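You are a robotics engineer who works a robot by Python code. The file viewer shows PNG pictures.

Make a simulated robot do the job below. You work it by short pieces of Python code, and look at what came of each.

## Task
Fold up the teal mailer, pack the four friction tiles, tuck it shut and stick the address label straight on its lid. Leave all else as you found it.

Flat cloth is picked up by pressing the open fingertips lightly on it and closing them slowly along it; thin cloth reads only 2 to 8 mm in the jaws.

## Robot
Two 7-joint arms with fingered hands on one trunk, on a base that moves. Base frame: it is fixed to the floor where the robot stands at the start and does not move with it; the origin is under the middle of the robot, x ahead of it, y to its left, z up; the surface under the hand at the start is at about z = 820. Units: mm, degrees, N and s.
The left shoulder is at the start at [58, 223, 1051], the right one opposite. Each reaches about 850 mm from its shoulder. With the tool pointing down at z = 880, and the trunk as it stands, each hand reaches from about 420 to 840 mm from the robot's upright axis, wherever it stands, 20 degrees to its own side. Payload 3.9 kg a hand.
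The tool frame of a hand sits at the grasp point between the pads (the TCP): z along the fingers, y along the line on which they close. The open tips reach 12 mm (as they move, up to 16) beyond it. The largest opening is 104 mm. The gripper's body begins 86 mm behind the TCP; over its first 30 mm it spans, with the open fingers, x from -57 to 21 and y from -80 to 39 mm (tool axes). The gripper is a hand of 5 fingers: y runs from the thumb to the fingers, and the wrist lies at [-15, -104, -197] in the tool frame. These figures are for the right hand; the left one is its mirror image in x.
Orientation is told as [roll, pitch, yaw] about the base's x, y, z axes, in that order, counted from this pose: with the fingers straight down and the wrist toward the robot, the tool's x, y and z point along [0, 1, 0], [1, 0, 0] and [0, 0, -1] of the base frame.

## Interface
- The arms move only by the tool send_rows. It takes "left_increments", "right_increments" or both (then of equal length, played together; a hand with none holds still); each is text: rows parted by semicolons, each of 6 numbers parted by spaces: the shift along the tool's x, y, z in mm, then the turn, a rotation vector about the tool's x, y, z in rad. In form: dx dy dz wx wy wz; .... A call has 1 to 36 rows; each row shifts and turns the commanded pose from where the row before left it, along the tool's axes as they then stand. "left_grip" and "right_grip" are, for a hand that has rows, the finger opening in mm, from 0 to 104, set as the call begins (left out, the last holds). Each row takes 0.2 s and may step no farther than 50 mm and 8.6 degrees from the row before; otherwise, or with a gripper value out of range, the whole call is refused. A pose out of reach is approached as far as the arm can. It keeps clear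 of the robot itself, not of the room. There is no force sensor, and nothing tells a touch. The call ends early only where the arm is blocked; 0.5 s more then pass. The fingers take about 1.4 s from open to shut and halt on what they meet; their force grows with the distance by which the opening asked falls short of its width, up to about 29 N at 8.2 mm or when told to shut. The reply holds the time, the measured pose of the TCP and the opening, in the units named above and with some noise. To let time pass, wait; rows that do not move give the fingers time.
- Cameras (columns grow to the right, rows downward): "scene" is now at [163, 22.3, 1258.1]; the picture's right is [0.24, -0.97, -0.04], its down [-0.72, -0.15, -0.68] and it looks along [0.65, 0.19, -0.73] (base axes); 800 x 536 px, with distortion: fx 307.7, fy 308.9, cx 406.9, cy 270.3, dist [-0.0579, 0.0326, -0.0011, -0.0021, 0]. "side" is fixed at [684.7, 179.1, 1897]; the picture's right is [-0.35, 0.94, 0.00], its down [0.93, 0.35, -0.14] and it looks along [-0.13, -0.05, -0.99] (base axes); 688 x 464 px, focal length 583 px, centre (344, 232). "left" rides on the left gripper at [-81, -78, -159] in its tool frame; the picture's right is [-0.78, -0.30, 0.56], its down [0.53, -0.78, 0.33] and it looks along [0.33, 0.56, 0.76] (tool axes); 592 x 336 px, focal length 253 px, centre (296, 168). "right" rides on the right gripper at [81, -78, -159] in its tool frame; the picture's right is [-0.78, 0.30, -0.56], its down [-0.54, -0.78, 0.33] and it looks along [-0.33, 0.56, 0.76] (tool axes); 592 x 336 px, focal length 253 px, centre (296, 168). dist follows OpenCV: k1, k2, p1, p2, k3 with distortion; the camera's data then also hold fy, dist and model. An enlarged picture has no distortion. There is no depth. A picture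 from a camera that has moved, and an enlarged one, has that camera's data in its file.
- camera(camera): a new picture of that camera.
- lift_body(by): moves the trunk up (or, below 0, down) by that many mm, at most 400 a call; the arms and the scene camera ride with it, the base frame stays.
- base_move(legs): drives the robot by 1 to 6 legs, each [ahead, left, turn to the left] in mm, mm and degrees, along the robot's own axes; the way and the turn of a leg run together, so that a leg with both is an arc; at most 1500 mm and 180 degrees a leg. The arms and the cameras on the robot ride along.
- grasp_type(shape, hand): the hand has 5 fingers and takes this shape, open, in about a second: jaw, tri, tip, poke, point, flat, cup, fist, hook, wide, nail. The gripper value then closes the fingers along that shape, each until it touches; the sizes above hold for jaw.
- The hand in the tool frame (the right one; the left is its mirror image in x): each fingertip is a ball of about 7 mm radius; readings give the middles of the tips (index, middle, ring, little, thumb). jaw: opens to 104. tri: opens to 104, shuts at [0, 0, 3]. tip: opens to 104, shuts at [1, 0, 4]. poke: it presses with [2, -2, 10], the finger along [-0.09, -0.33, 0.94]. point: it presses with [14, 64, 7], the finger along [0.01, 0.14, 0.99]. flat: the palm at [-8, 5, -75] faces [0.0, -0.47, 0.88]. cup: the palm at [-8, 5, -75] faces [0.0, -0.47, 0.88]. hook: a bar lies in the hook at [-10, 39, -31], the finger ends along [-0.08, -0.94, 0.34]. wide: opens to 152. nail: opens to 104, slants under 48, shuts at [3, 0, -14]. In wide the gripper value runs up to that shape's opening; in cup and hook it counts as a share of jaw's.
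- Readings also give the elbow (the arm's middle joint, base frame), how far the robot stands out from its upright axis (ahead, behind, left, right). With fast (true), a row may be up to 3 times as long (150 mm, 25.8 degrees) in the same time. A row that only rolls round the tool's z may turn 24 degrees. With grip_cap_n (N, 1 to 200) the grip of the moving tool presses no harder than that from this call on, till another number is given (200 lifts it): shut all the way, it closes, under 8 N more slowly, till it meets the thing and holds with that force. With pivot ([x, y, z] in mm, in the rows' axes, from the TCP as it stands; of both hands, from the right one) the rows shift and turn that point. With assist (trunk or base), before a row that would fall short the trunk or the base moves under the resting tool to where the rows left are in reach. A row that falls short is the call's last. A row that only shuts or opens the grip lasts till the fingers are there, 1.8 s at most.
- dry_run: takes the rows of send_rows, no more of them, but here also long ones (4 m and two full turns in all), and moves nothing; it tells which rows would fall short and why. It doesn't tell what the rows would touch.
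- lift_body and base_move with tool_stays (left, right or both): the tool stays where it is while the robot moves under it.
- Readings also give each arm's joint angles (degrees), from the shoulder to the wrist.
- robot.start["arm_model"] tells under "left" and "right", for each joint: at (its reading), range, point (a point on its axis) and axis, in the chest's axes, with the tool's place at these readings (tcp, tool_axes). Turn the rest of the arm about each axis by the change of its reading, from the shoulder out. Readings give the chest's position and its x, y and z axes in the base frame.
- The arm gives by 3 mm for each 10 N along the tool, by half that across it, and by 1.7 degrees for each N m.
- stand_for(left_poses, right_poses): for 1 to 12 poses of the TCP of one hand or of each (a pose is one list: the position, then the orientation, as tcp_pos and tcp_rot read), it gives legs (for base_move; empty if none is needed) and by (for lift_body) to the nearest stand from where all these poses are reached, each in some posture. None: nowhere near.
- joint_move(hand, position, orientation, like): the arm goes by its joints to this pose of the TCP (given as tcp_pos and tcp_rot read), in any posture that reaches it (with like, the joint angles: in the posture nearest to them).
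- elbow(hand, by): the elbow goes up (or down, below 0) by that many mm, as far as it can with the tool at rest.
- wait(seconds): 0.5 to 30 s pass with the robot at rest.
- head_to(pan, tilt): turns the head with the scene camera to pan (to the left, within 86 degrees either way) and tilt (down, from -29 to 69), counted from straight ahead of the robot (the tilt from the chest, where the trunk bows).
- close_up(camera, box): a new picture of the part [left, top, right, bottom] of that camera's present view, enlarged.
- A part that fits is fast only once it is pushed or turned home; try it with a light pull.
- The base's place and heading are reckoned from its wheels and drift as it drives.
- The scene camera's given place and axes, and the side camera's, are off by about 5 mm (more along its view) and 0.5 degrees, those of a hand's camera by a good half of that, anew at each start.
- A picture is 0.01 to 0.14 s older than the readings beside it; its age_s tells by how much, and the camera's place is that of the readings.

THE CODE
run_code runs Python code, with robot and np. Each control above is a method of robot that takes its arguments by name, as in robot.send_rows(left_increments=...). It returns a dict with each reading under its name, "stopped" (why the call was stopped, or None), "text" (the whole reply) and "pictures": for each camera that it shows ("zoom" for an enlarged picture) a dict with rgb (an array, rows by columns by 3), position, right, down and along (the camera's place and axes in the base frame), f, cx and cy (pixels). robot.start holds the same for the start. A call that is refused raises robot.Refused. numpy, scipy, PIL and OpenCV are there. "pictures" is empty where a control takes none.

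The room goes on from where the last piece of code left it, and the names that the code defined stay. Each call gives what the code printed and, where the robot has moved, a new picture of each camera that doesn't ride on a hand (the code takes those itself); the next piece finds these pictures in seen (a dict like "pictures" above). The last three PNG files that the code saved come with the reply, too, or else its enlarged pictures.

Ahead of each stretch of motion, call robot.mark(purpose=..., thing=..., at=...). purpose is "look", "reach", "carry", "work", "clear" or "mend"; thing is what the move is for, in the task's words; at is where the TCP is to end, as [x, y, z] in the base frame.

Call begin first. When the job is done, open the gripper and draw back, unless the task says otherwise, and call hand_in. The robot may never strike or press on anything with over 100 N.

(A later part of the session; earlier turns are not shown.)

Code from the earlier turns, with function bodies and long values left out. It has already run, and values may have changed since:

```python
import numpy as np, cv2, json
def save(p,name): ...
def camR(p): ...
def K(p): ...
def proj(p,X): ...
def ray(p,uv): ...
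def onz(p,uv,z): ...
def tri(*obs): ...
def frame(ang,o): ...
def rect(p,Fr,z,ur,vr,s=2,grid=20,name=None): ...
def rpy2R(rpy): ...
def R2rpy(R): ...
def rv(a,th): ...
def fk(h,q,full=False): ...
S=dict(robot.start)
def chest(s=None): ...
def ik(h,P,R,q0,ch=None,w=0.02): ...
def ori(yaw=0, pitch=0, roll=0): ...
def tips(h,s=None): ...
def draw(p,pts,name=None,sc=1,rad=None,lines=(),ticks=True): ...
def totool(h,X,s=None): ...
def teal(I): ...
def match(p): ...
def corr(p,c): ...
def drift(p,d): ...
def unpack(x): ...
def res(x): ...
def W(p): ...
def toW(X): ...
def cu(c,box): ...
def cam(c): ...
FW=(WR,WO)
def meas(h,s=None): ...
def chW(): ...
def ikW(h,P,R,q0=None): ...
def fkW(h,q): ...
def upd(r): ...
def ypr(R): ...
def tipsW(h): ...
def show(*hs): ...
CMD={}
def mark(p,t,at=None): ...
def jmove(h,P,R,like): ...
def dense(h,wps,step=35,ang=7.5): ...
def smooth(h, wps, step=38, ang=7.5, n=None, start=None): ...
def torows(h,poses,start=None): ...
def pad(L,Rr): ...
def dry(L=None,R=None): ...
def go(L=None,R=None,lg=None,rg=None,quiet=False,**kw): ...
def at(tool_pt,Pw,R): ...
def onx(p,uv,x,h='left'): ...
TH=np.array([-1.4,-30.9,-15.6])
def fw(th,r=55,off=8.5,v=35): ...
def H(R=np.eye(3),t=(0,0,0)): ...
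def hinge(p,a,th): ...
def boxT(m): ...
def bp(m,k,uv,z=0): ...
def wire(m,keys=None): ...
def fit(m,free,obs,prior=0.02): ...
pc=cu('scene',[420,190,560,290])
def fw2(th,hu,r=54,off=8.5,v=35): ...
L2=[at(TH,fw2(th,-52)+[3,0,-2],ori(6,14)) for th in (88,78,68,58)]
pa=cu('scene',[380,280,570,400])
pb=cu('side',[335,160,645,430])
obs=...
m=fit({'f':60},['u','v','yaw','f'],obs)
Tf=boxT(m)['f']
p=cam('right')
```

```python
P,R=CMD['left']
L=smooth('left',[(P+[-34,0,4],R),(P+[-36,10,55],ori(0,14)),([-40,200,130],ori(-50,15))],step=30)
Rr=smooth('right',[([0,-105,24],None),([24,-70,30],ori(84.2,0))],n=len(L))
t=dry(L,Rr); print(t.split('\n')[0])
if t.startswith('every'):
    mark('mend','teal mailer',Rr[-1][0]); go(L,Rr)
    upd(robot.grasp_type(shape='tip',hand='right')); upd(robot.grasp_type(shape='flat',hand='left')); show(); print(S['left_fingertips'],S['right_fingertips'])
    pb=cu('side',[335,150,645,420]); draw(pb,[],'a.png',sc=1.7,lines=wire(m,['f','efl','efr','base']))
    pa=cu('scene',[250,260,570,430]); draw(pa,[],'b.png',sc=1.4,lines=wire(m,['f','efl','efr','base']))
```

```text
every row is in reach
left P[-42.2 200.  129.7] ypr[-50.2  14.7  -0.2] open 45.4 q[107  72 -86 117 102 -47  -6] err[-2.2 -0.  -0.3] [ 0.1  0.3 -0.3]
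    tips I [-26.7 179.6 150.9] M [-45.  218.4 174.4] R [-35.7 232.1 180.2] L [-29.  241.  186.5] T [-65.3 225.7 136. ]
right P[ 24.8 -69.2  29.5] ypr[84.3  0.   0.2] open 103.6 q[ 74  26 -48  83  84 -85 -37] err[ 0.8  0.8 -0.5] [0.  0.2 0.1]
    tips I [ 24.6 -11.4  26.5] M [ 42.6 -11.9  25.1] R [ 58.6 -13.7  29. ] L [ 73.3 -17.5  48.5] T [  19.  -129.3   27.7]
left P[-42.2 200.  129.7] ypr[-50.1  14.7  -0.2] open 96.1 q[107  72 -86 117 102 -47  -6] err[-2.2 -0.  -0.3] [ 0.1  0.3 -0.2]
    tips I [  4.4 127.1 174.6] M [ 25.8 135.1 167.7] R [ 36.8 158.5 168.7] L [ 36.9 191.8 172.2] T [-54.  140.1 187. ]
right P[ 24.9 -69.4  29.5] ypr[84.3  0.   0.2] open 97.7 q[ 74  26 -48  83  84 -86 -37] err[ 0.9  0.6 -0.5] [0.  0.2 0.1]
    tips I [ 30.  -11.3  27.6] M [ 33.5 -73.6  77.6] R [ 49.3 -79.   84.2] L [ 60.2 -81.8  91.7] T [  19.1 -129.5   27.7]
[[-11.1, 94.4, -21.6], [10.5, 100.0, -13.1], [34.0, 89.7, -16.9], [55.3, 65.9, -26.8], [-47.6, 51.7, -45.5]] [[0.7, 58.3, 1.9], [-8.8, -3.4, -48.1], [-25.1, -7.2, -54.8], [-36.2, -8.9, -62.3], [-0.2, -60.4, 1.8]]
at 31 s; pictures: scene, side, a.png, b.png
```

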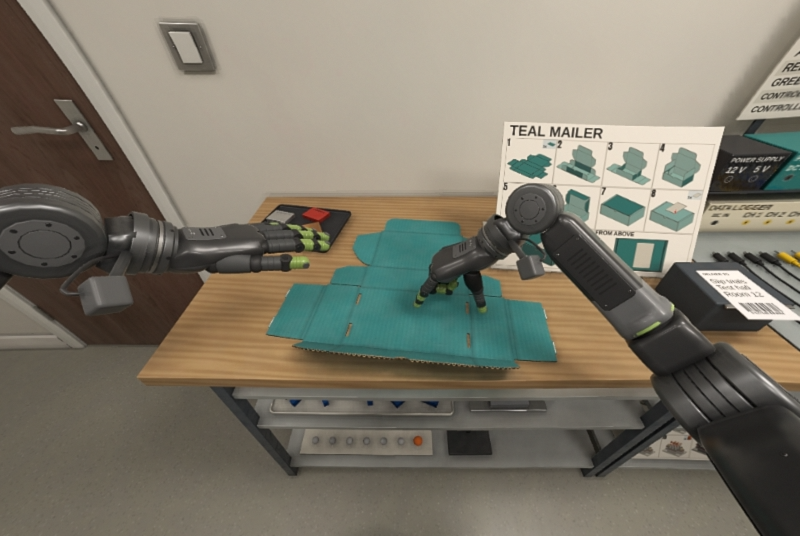

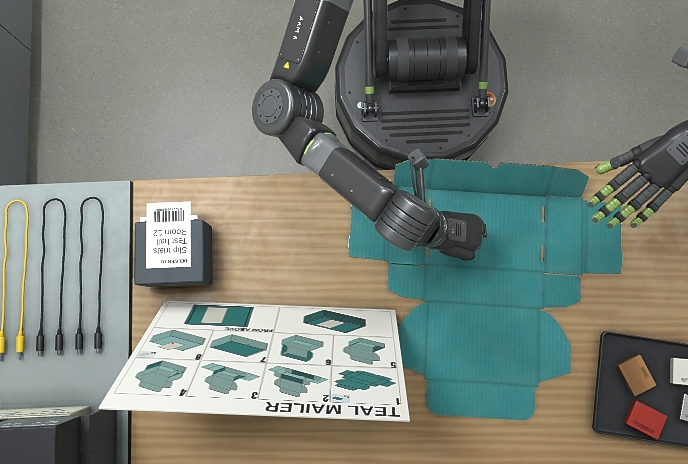

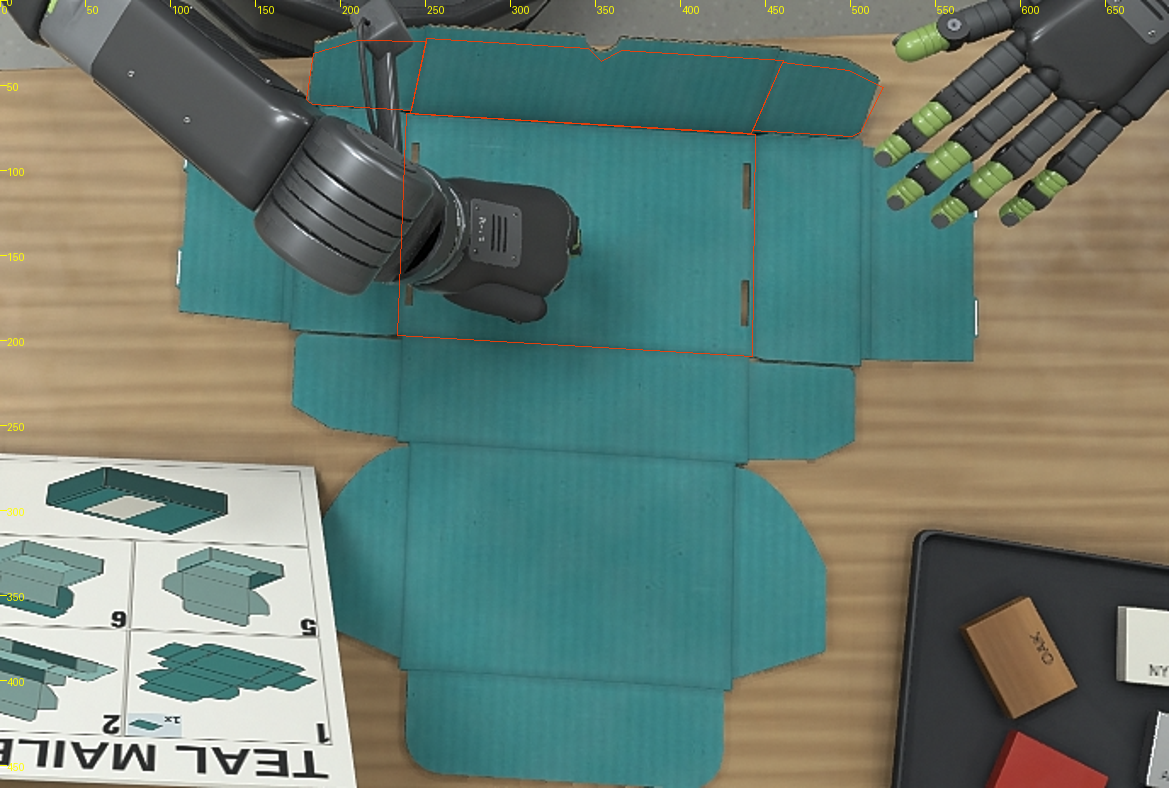

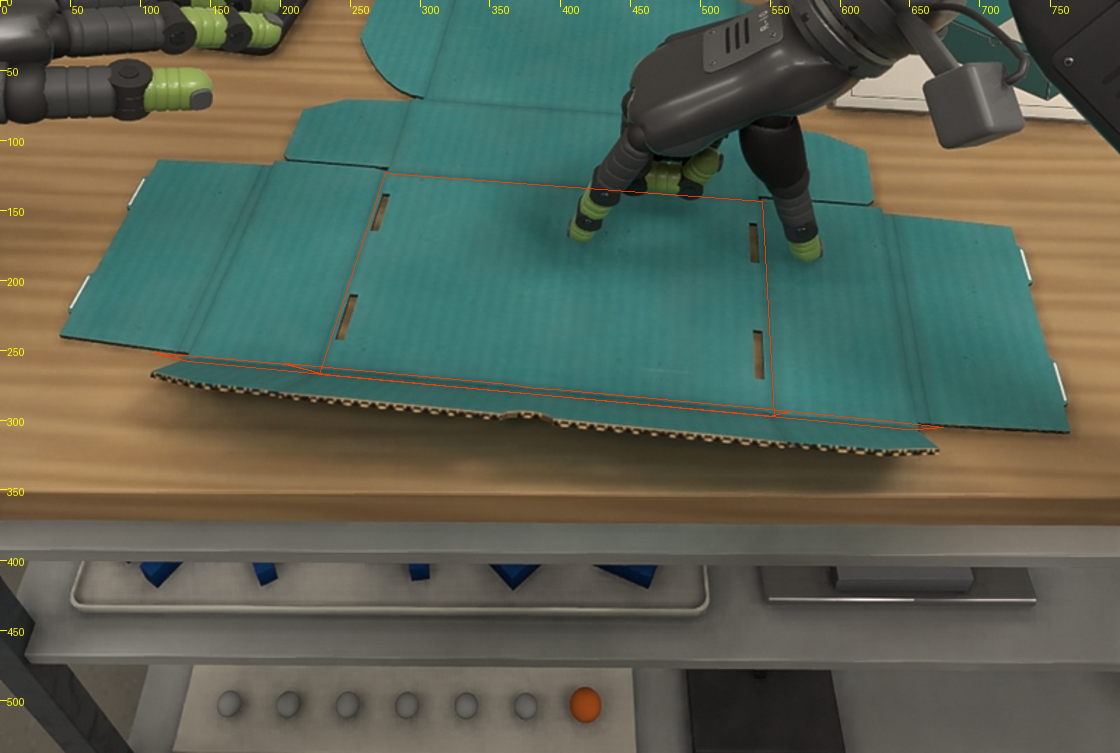

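```python
obs=[(pb,'efl',(-121,178,1),(517,46)),(pb,'f',(-139,-110,1),(245,17)),(pa,'efl',(-121,178,0),(108,268)),(pa,'efr',(-121,-178,0),(670,322)),(pa,'r3',(-66.5,-251.5,1),(764,307)),(pa,'l3',(-66.5,251.5,1),(44,238)),(pa,'l3',(66.5,251.5,1),(113,114)),(pa,'r3',(66.5,-251.5,1),(723,162))]
m=fit(m,['u','v','yaw','f'],obs)
def rigid(P,R,m0,m1,s=1):
    dy=(m1['yaw']-m0['yaw'])*s; Rz=rv([0,0,1],dy); c0=np.array([m0['u'],m0['v'],0.]); c1=np.array([m1['u'],m1['v'],0.])
    return Rz@(P-c0)+c0+(c1-c0)*s,Rz@R
m1={**m,'u':-12,'v':12,'yaw':0}
P0=np.array([24,-70,10.5]); R0=ori(84.2,0)
Rr=dense('right',[([24,-70,16],None,2),(P0,None,2),(P0,None,1)])+[rigid(P0,R0,m,m1,s) for s in (0.1,0.3,0.5,0.7,0.9,1)]
mark('mend','teal mailer',Rr[-1][0]); go(R=Rr); print(S['right_fingertips'])
pb=cu('side',[335,140,645,410]); draw(pb,[],'a.png',sc=1.7,lines=wire(m1))
```

```text
{'u': 19.2, 'v': 0.6, 'yaw': -5.8, 'f': 45.9} res [0.9 5.4 0.1 2.2 0.4 1.8 1.7 2. ]
right P[ -0.2 -58.7  11.4] ypr[90.   0.1  0.1] open 93.7 q[ 71  25 -49  87  85 -86 -40] err[-0.1 -1.   0.9] [0.1 0.1 0. ]
    tips I [-1.5 -2.9  8.7] M [  8.7 -62.2  59.5] R [ 25.  -66.   66.1] L [ 36.1 -67.7  73.6] T [  -0.6 -118.3   10.2]
[[1.3, 55.8, 2.8], [-8.8, -3.4, -48.1], [-25.1, -7.2, -54.8], [-36.2, -8.9, -62.3], [0.4, -59.6, 1.1]]
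at 34 s; pictures: scene, side, a.png
```

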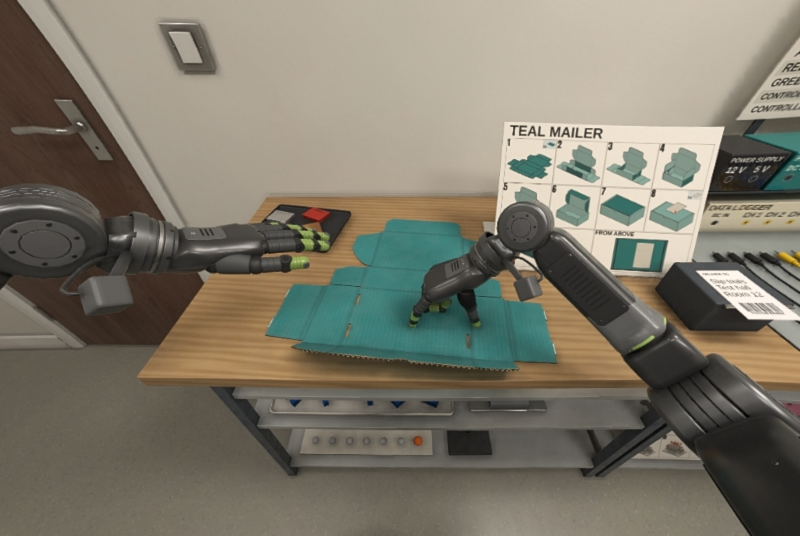

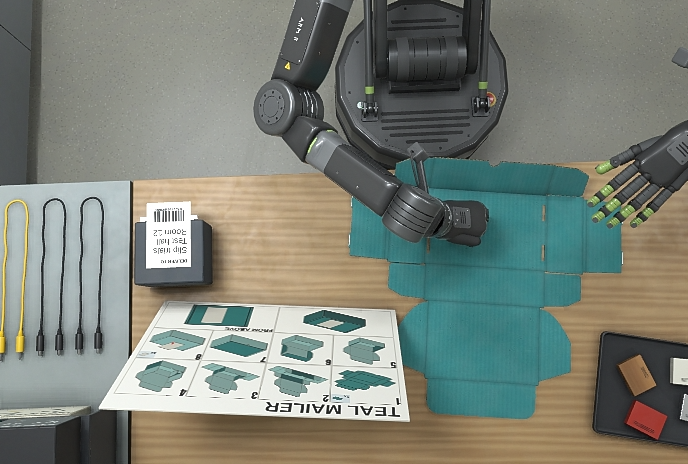

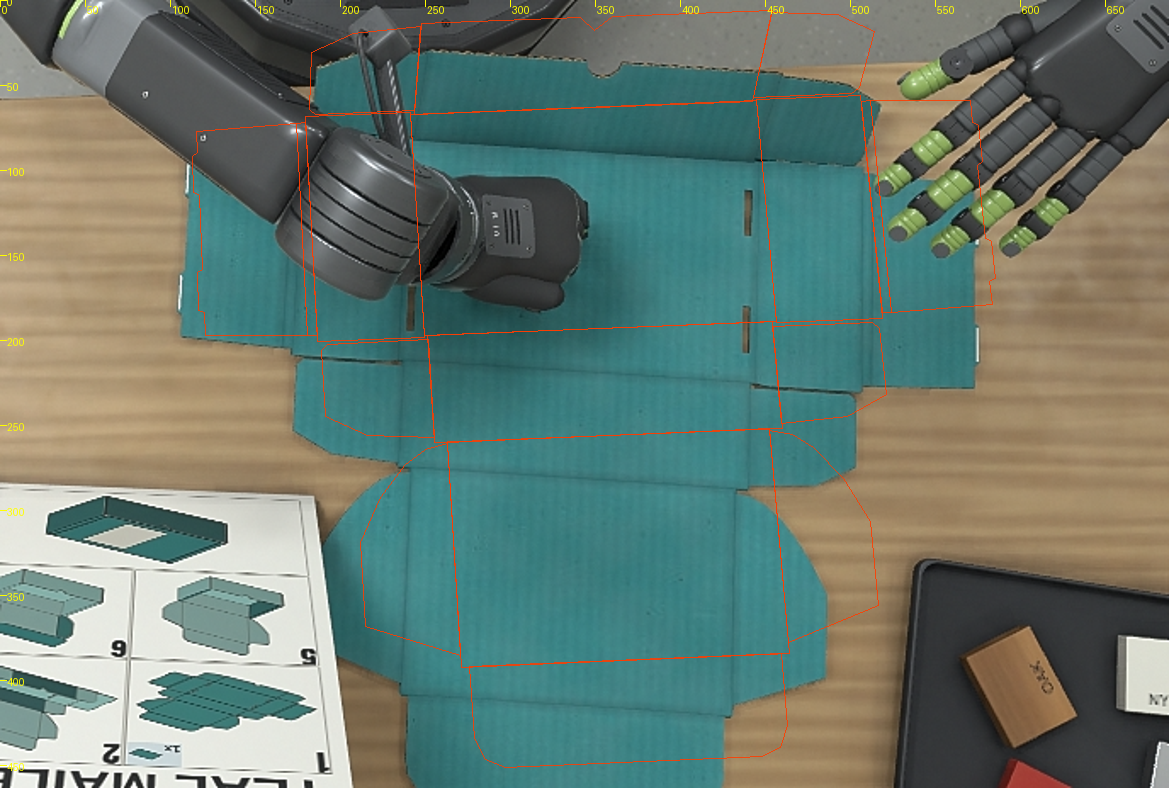

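```python
obs=[(pb,'efl',(-121,178,1),(517,61)),(pb,'base',(72,112,1),(442,225)),(pb,'base',(72,-112,1),(237,212)),(pb,'l3',(66.5,251.5,1),(573,228)),(pb,'r3',(66.5,-251.5,1),(106,198)),(pb,'lid',(279,102,1),(431,421)),(pb,'lid',(279,-102,1),(235,408))]
m=fit(m,['u','v','yaw','f'],obs)
p=cu('scene',[440,205,520,285]); draw(p,[],'a.png',lines=wire(m,['wr','ebr']))
p=cu('side',[375,290,445,360]); draw(p,[],'b.png',lines=wire(m,['wr','ebr']))
p=cam('left'); draw(p,[],'c.png',sc=1.5)
```

```text
{'u': 14.9, 'v': 1.7, 'yaw': -6.0, 'f': 45.7} res [1.6 0.8 2.2 0.7 0.4 1.  1. ]
at 36 s; pictures: a.png, b.png, c.png
```

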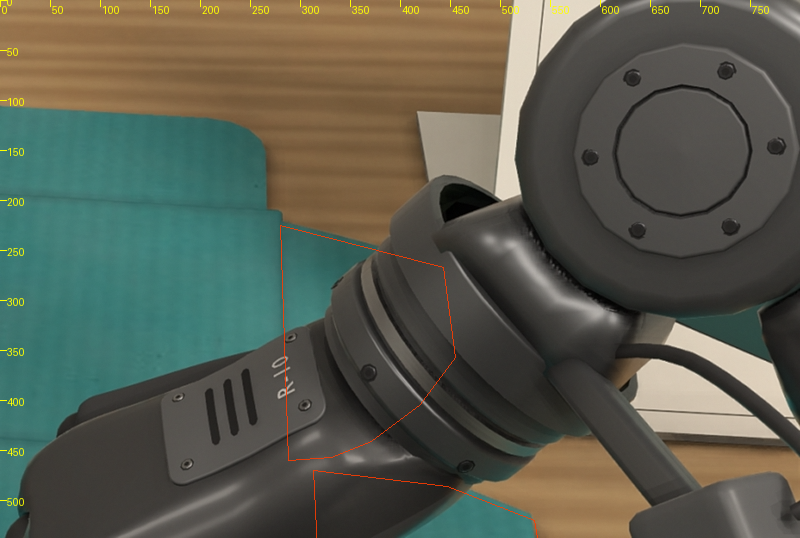

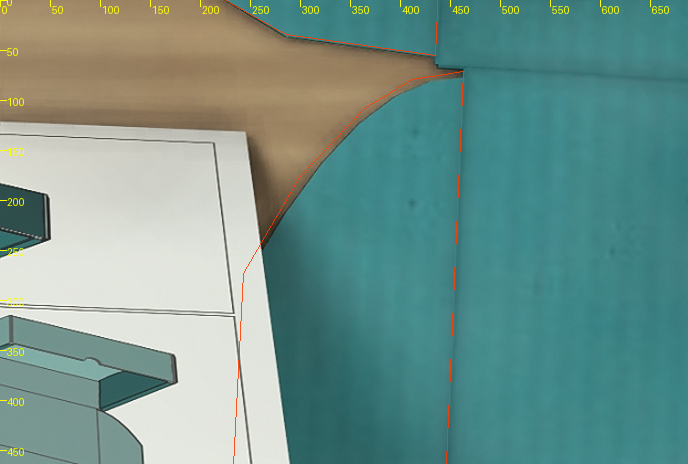

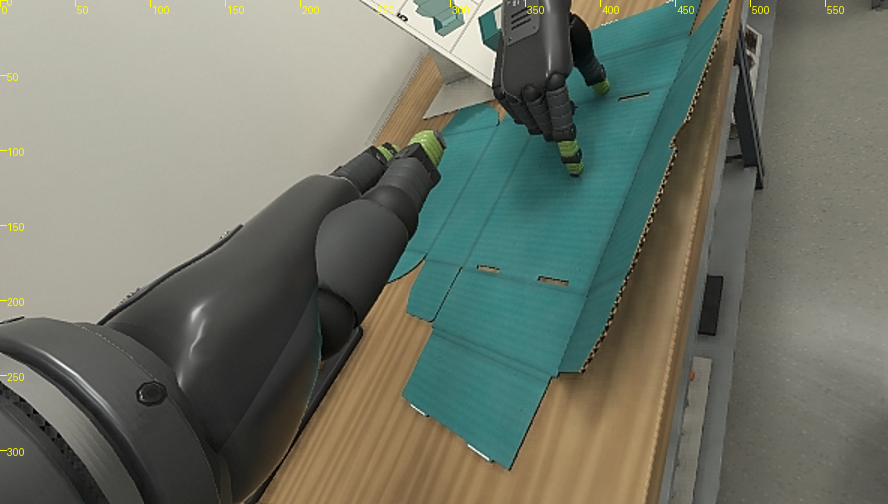

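```python
p=cu('left',[270,35,360,95]); draw(p,[],'a.png',sc=2)
print(toW(onz(p,(300,150),822)))
```

```text
[ 238.7 -216.4    1.7]
at 38 s; pictures: a.png
```

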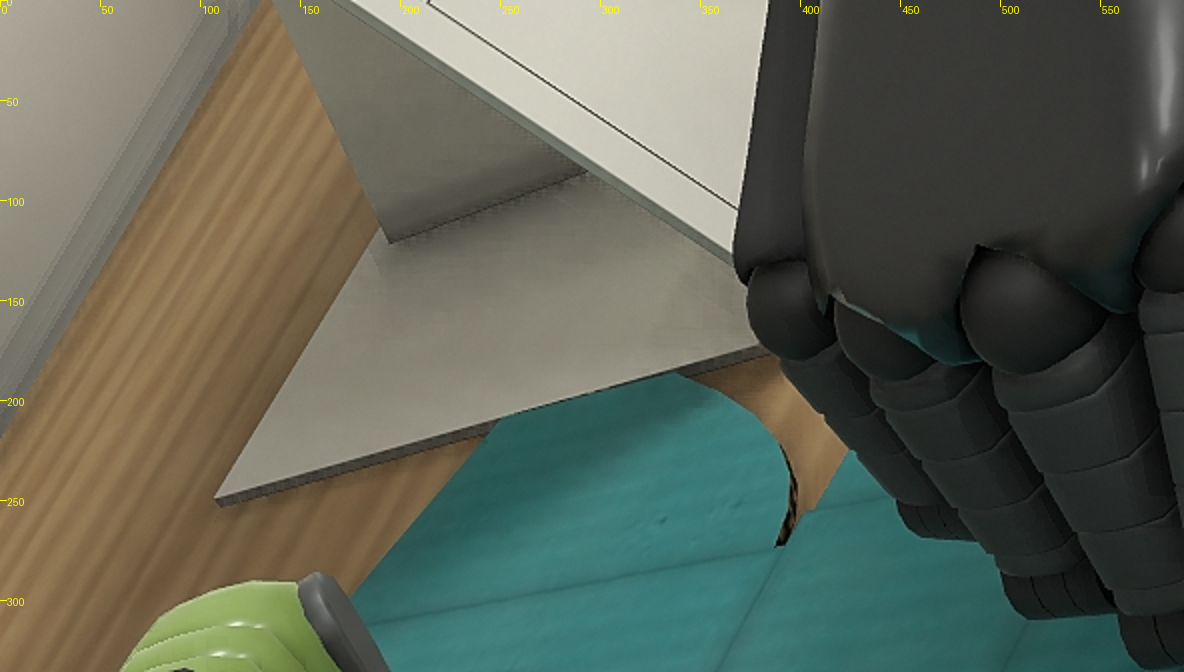

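```python
R90=ori(90,0)
def ped(th,hu,r=52,off=9.5,v=12):
    t=np.radians(th); return np.array([hu-r*np.cos(t)+off*np.sin(t),v,1+r*np.sin(t)+off*np.cos(t)+1.9])
a=ped(45.7,-46,v=0); b_=ped(45.7,-86,v=14)
Rr=smooth('right',[([-20,-45,30],R90),(a+[4,0,0],R90)],step=30)+[(a+(b_-a)*s,R90) for s in (0.12,0.3,0.5,0.7,0.88,1)]
t=dry(R=Rr); print(t.split('\n')[0])
if t.startswith('every'):
    mark('mend','teal mailer',Rr[-1][0]); go(R=Rr)
    pb=cu('side',[335,130,645,400]); draw(pb,[],'a.png',sc=1.7,lines=wire({**m,'u':-14,'v':12,'yaw':0}))
```

```text
every row is in reach
right P[-115.1   14.4   46.3] ypr[89.9  0.1 -0. ] open 98.8 q[ 70  22 -52 111  80 -86 -14] err[ 0.4  0.4 -0.5] [ 0.1 -0.  -0.1]
    tips I [-114.7   72.4   44.2] M [-106.3   10.9   94.4] R [-90.    7.1 101.1] L [-78.9   5.4 108.6] T [-115.6  -45.2   45.1]
at 43 s; pictures: scene, side, a.png
```

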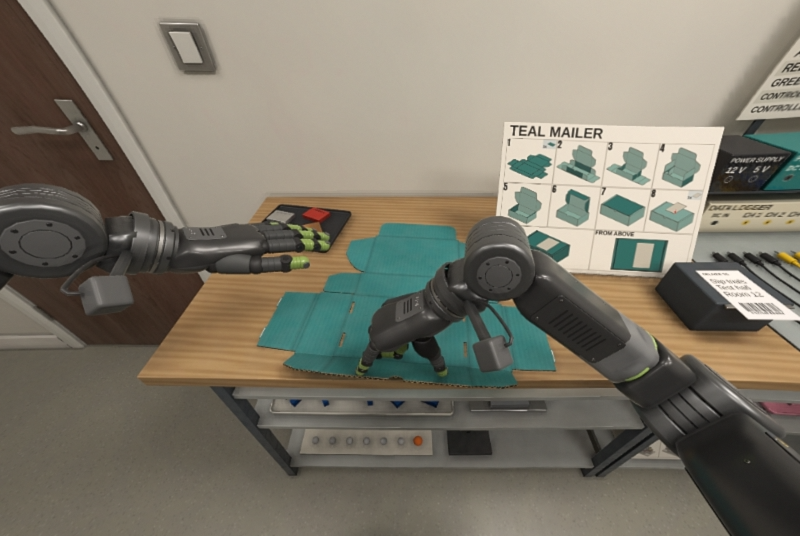

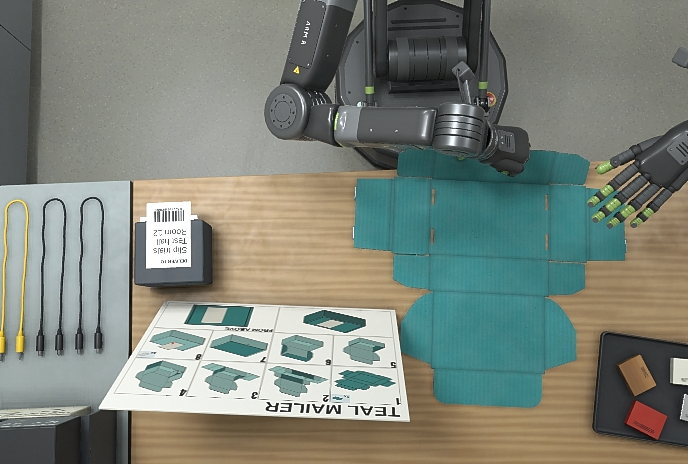

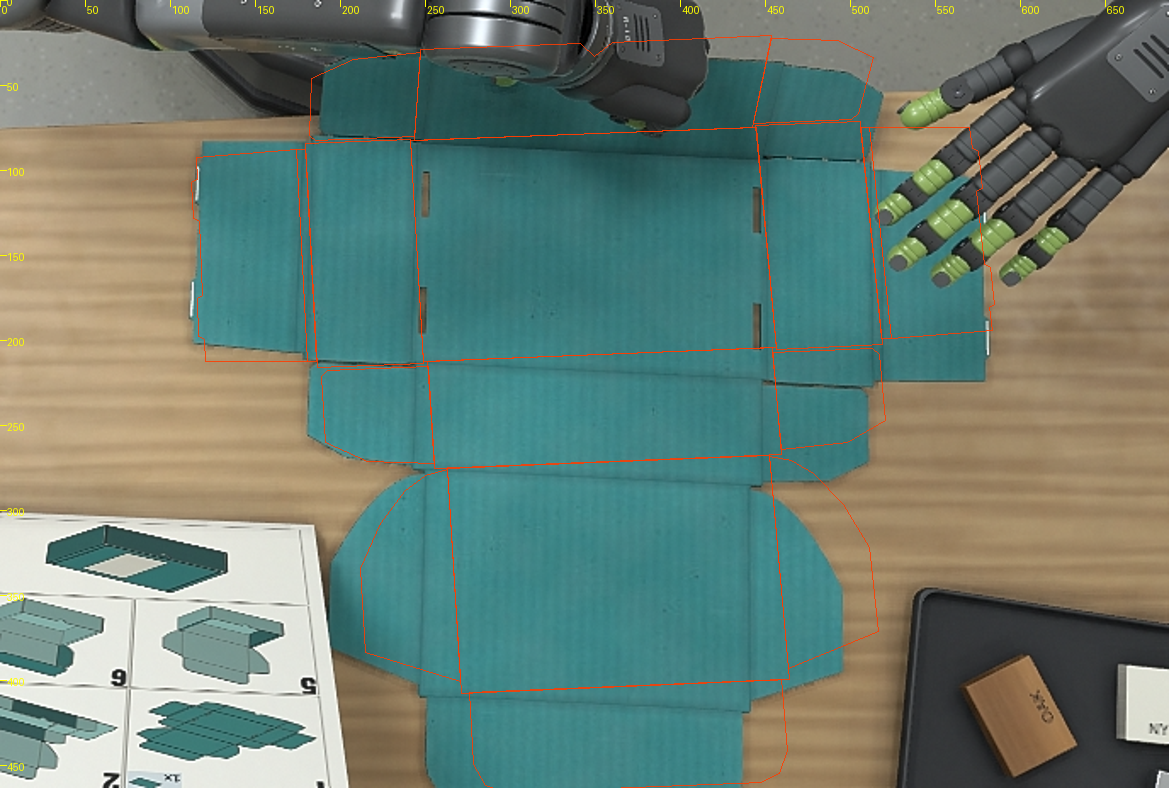

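```python
obs=[(pb,'efl',(-121,178,1),(519,55)),(pb,'base',(72,112,1),(449,223)),(pb,'base',(72,-112,1),(244,212)),(pb,'l3',(66.5,251.5,1),(579,224)),(pb,'r3',(66.5,-251.5,1),(114,202)),(pb,'r3',(-66.5,-251.5,1),(119,84)),(pb,'lid',(279,102,1),(441,418)),(pb,'lid',(279,-102,1),(246,409)),(pb,'f',(-139,110,1),(460,37))]
m=fit(m,['u','v','yaw','f'],obs)
def inpanel(m,k,X): return (np.linalg.inv(boxT(m)[k])@np.r_[X,1])[:3]
print(inpanel(m,'f',tipsW('right')[0]),inpanel(m,'f',tipsW('right')[4]))
p=cam('right'); draw(p,tips('right')[[0,4]],'a.png',sc=1.5,rad=7,lines=wire(m,['f','base']))
p=cu('scene',[270,310,540,420]); draw(p,[],'b.png',sc=1.4,lines=wire(m,['f','efl','efr']))
```

```text
{'u': -3.5, 'v': 9.4, 'yaw': -4.9, 'f': 38.2} res [1.3 0.6 2.4 0.5 0.7 1.8 0.7 0.9 1.1]
[-133.4   53.3    6.6] [-126.8  -63.9   13. ]
at 43 s; pictures: a.png, b.png
```

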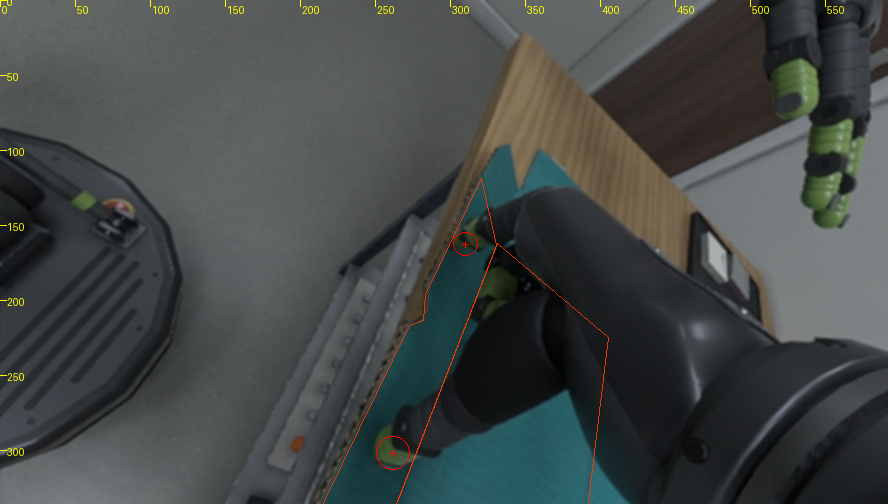

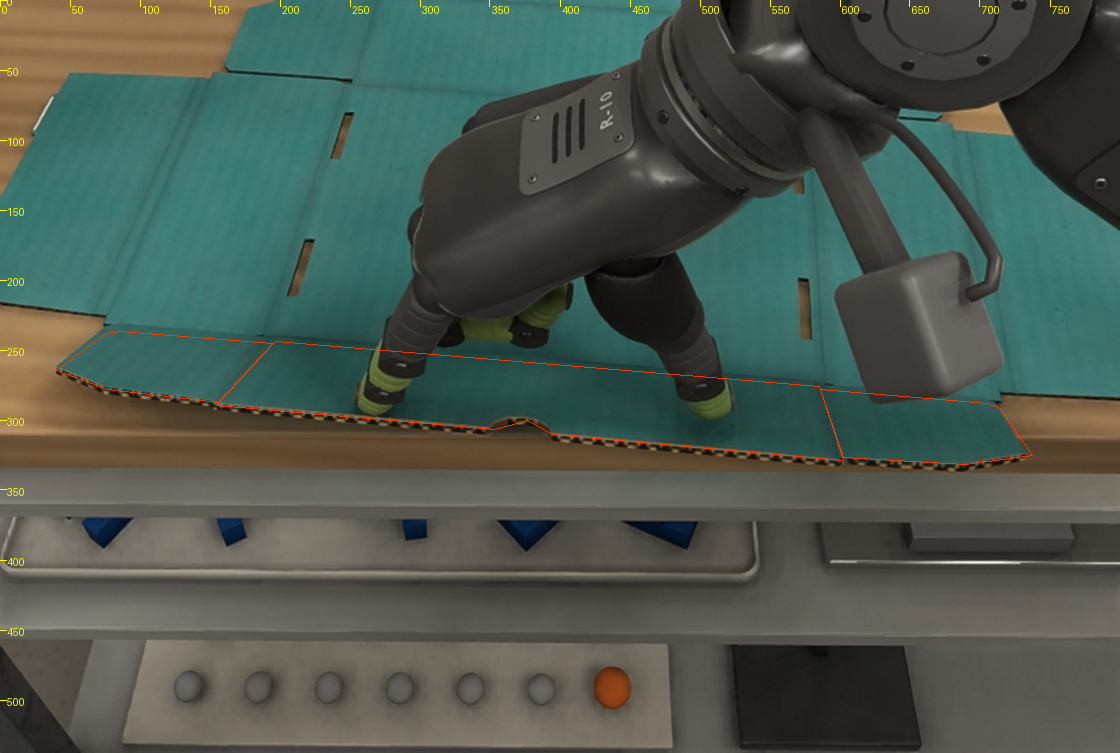

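```python
def Rup(psi,phi=0,dip=0):
    R=np.array([[0,-1,0],[0,0,-1],[1,0,0]],float).T   # x,y,z for heading 0, palm up
    return rv([0,0,1],psi)@rv([0,1,0],dip)@R@rv([0,0,1],phi)
PT=np.array([-14,63,0.])
def Bx(p,mm=None):
    mm=mm or m; return rv([0,0,1],mm['yaw'])@np.array(p,float)+[mm['u'],mm['v'],0]
q=np.array(S['left_joint angles'])
for tip,o in [([200,200,60],(-70,30,0)),([225,135,14],(-75,0,0)),([225,135,14],(-85,20,0)),([225,135,14],(-75,40,0)),([200,135,90],(-85,30,0)),([120,135,150],(-95,45,0)),([20,135,140],(-95,45,0)),([-60,135,80],(-95,30,0))]:
    P,R=at(PT,Bx(tip),Rup(*o)); q,e=ikW('left',P,R,q); pts=fkW('left',q)[2]; print(tip,o,q,round(e,1),'elbow',pts[3],'wrist',P+R@[15,-104,-197])
```

```text
[200, 200, 60] (-70, 30, 0) [ 102.8   47.2 -103.4   73.   138.3  -31.5   92.2] 0.0 elbow [-236.2  446.3  239.8] wrist [ 43.4 339.6 190.1]
[225, 135, 14] (-75, 0, 0) [ 95.3  11.8 -95.2   8.5 148.5 -77.9  92.8] 1.1 elbow [-147.7  267.4  205.5] wrist [153.2 307.5 181. ]
[225, 135, 14] (-85, 20, 0) [ 93.5  25.1 -92.1  34.4 145.5 -62.7  76.2] 0.0 elbow [-168.7  340.6  198.3] wrist [131.  313.6 161. ]
[225, 135, 14] (-75, 40, 0) [ 91.5  39.3 -96.5  69.1 136.3 -23.1  78.8] 0.0 elbow [-209.4  411.4  191.7] wrist [ 56.1 281.4 123.3]
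[200, 135, 90] (-85, 30, 0) [100.6  38.9 -94.4  61.8 141.9 -48.9  81.4] 0.0 elbow [-205.3  409.8  234.4] wrist [ 81.9 313.6 220.1]
[120, 135, 150] (-95, 45, 0) [100.7  54.4 -88.8  84.4 141.  -45.5  70.2] 0.0 elbow [-266.3  473.7  235.7] wrist [  6.7 342.  247.6]
[20, 135, 140] (-95, 45, 0) [101.5  70.3 -91.1 108.5 136.4 -38.2  76.5] 0.0 elbow [-344.5  520.1  234.8] wrist [-92.9 350.5 237.6]
[-60, 135, 80] (-95, 30, 0) [100.8  78.  -95.5 118.6 133.6 -42.4  87.9] 0.0 elbow [-386.3  534.4  230.8] wrist [-142.8  354.7  210.1]
at 43 s; pictures: none, as the robot has not moved
```

```python
upd(robot.grasp_type(shape='point',hand='left')); print(S['left_fingertips'])
PT=np.array(S['left_fingertips'][0])
Rp=ori(90+m['yaw'],0)
Rr=[(Bx(ped(th,-72,r=56,off=8,v=-3)),Rp if i>0 else ori(87.5,0)) for i,th in enumerate((38,34,29,24,19,14,9,5))]
L=smooth('left',[at(PT,Bx([140,190,120]),Rup(-72,50,10)),at(PT,Bx([215,195,55]),Rup(-82,20,0))])
t=dry(L,Rr); print(len(L),t.split('\n')[0])
if t.startswith('every'):
    mark('reach','lid of the mailer',L[-1][0]); go(L,Rr)
    p=cam('left'); draw(p,tips('left'),'a.png',sc=1.5,rad=7)
    pa=cu('scene',[220,170,560,400]); draw(pa,[],'b.png',sc=1.4)
    pb=cu('side',[335,130,665,430]); draw(pb,[],'c.png',sc=1.7)
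```

```text
[[-14.0, 64.3, -1.0], [8.7, -7.3, -51.7], [25.2, -10.8, -56.5], [38.7, -10.1, -61.1], [-17.9, 32.5, -26.8]]
22 every row is in reach
left P[190.9 178.  111.2] ypr[  7.6 -70.2 -90.4] open 0.0 q[ 94  34 -82  43 135 -66  84] err[-1.8 -1.4  0.6] [-0.2  0.2 -0. ]
    tips I [225.6 182.8  57.5] M [172.8 232.5 114. ] R [155.2 236.7 112.2] L [144.  238.6 108. ] T [213.6 209.1  89.1]
right P[-130.2   16.5   16.1] ypr[85.1  0.   0.2] open 90.7 q[ 66  24 -55 116  74 -83  -7] err[ 0.2 -0.7  0.3] [0.  0.2 0. ]
    tips I [-126.2   66.6   12.8] M [-121.5   12.4   64.2] R [-105.6    7.2   70.8] L [-94.6   4.6  78.3] T [-135.6  -42.7   14.3]
at 51 s; pictures: scene, side, a.png, b.png, c.png
```

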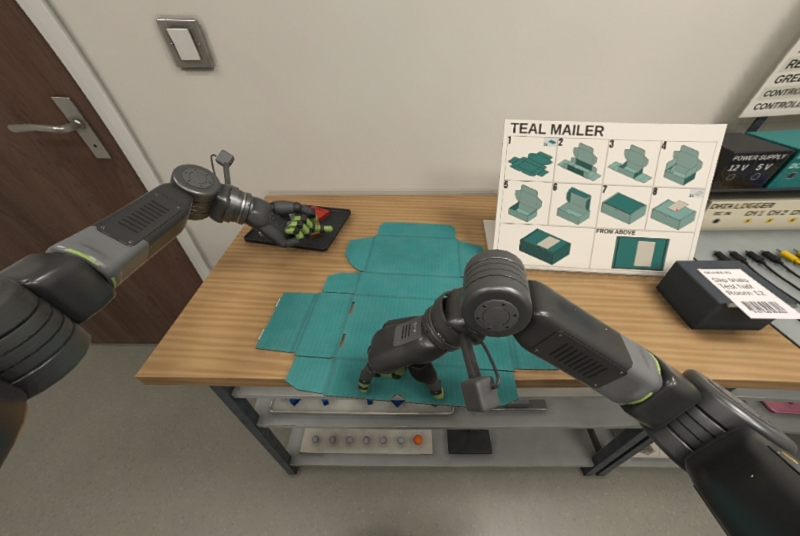

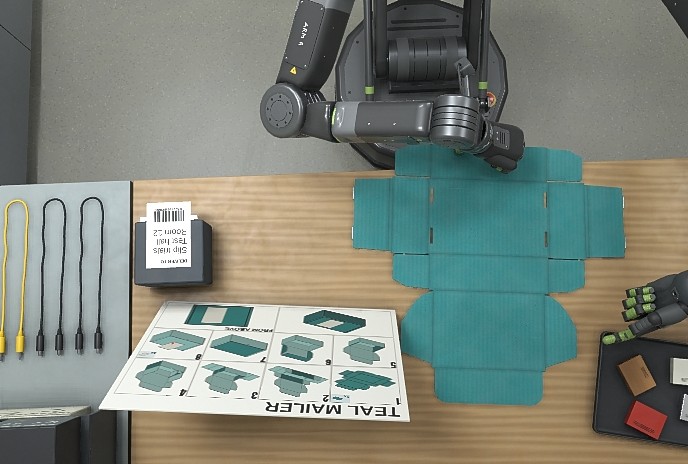

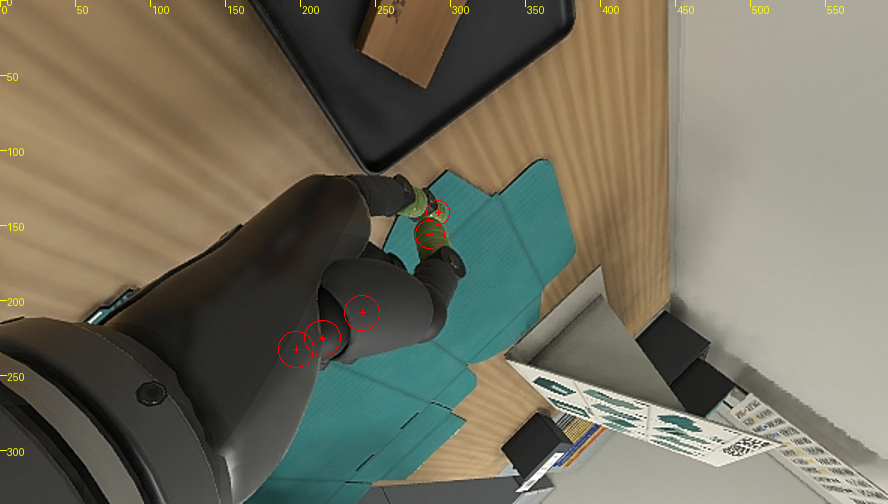

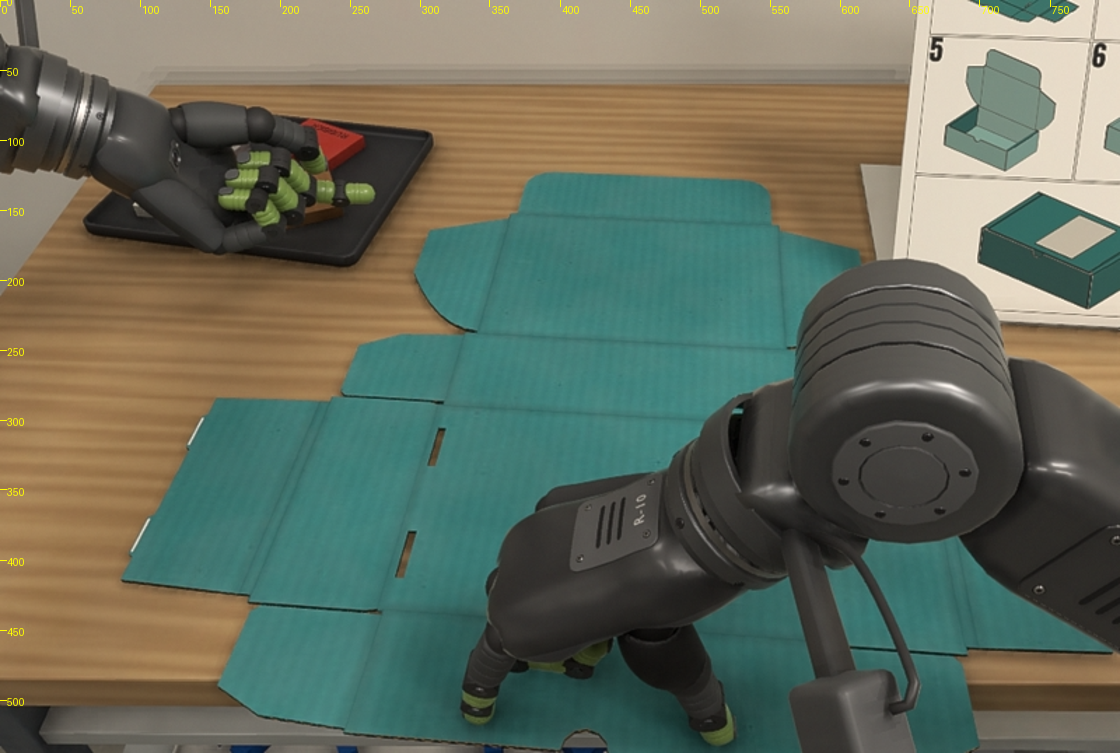

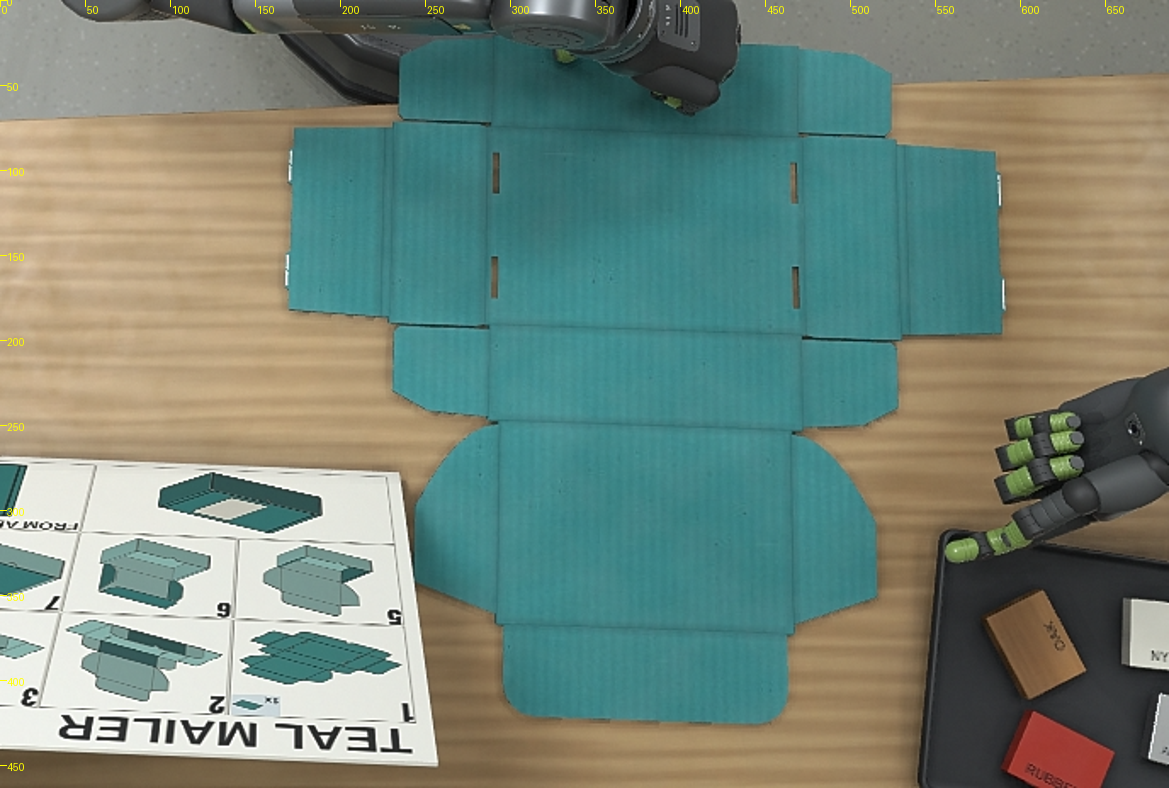

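```python
obs=[(pb,'efl',(-121,178,1),(524,43)),(pb,'base',(72,112,1),(473,196)),(pb,'base',(72,-112,1),(287,190)),(pb,'l3',(66.5,251.5,1),(589,196)),(pb,'l3',(-66.5,251.5,1),(586,90)),(pb,'r3',(66.5,-251.5,1),(170,182)),(pb,'r3',(-66.5,-251.5,1),(174,75)),(pb,'lid',(279,102,1),(467,373)),(pb,'lid',(279,-102,1),(291,367)),(pb,'wl',(252,160,1),(516,351)),
(pa,'l3',(-66.5,251.5,1),(88,413)),(pa,'l3',(66.5,251.5,1),(154,284)),(pa,'base',(72,112,1),(316,287)),(pa,'wl',(252,160,1),(307,165)),(pa,'lid',(279,-102,1),(556,161)),(pa,'efl',(-121,178,1),(156,488)),(pa,'base',(-72,112,1),(270,435))]
m=fit({**m,'f':5},['u','v','w','yaw','pit','f','b','lid'],obs)
for k,uv in [('base',(-72,0)),('base',(72,0)),('lid',(140,0)),('wl',(225,160)),('t',(340,0))]: print(k,bp(m,k,uv))
p=cu('scene',[250,230,390,370]); draw(p,[],'a.png',sc=1.4)
print(S['right_fingertips'])
```

```text
{'u': -5.9, 'v': 7.7, 'w': 3.6, 'yaw': -4.3, 'pit': -0.8, 'f': 2.9, 'b': -8.8, 'lid': 11.2} res [1.2 1.8 1.4 1.5 1.8 0.4 1.1 0.3 1.2 0.6 1.5 1.9 0.9 0.7 0.6 2.  1.2]
base [-77.7  13.1   2.6]
base [65.9  2.3  4.6]
lid [133.   -2.7  -4.9]
wl [229.7 150.4  -0.1]
t [332.2 -17.7   6.3]
[[0.3, 50.2, 3.3], [-8.8, -3.4, -48.1], [-25.1, -7.2, -54.8], [-36.2, -8.9, -62.3], [0.3, -59.5, 1.8]]
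at 53 s; pictures: a.png
```

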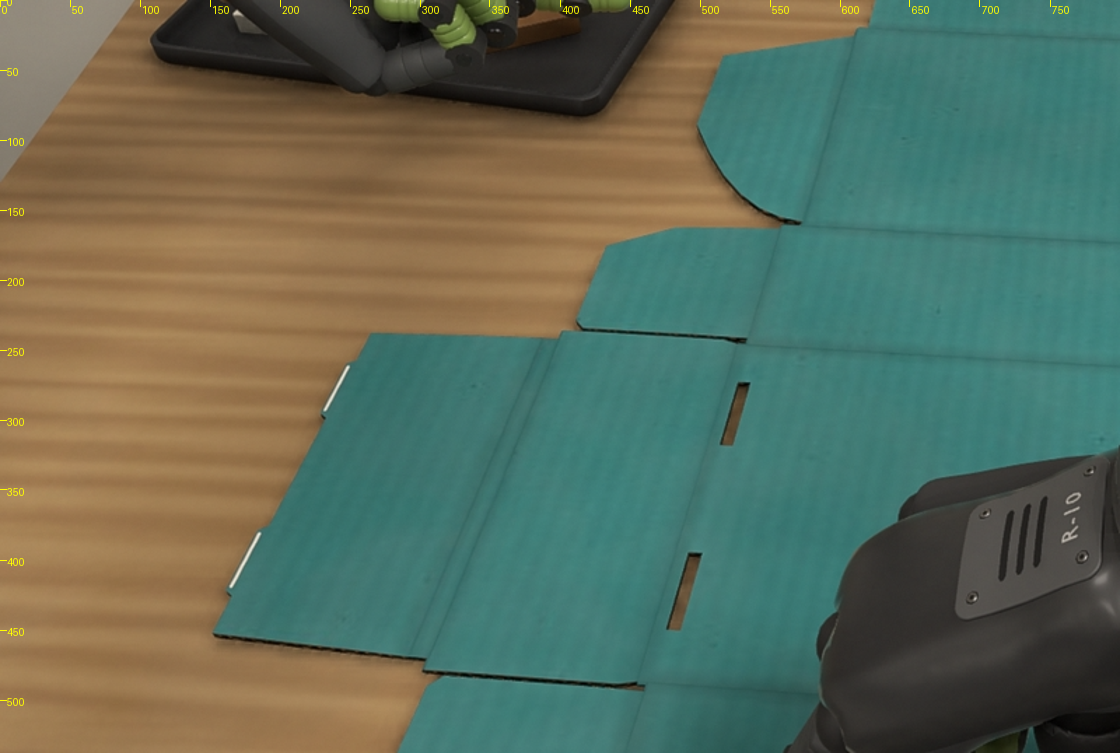

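```python
m.update(u=-5.5,v=8,w=1,yaw=-4.4,pit=0,b=0,lid=0,f=40)
Rh=ori(90+m['yaw'],0,-20); hp=lambda w_: at([0,0,2],Bx([-8,-34,w_]),Rh)
Rr=smooth('right',[(Bx([-112,-5,42]),Rp),(Bx([-70,-20,52]),ori(86,0,-8)),hp(24)],step=25)+[hp(15),hp(9),hp(4)]
nrm=np.array([-0.46,0.888,0]); e0=np.array([186,153,0.])
Rs=Rup(-62.6+m['yaw'],0,24); sp=lambda d_,w_,R_=None: at(PT,Bx(e0+nrm*d_+[0,0,w_]),Rs if R_ is None else R_)
L=smooth('left',[sp(24,20)],n=len(Rr)-2)+[sp(22,13),sp(21,8.5)]
t=dry(L,Rr); print(len(L),t.split('\n')[0])
if t.startswith('every'):
    mark('reach','lid of the mailer',L[-1][0]); go(L,Rr); print(S['left_fingertips'][0],S['right_fingertips'])
    pa=cu('scene',[310,225,390,285]); draw(pa,tips('left')[0],'a.png',sc=1.2,rad=7,lines=wire(m,['wl']))
    pb=cu('side',[335,130,665,430]); draw(pb,[],'b.png',sc=1.7,lines=wire(m))
```

```text
10 every row is in reach
left P[179.7 135.1  67. ] ypr[113.1 -65.9  -0.1] open 0.0 q[ 106   28 -102   53  121  -66  131] err[-1.5 -0.1  0.2] [0.1 0.  0.2]
    tips I [183.3 164.4  10. ] M [152.3 176.7  95.8] R [135.5 174.3 102.1] L [123.6 172.7 103.3] T [181.2 176.5  51.1]
right P[-17.6 -24.6  10.8] ypr[ 85.9   0.2 -20. ] open 100.7 q[ 67  29 -54 108  64 -73 -27] err[-0.8  0.6  4.9] [ 0.2 -0.   0.3]
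    tips I [-12.1  33.4   8.1] M [-26.  -27.6  59. ] R [-13.3 -32.3  70.9] L [ -5.6 -34.6  81.7] T [-20.7 -84.8  10.1]
[-14.8, 62.4, 0.0] [[-0.3, 58.2, 3.2], [-8.8, -3.4, -48.1], [-25.1, -7.2, -54.8], [-36.2, -8.9, -62.3], [-1.0, -60.3, 0.9]]
at 58 s; pictures: scene, side, a.png, b.png
```

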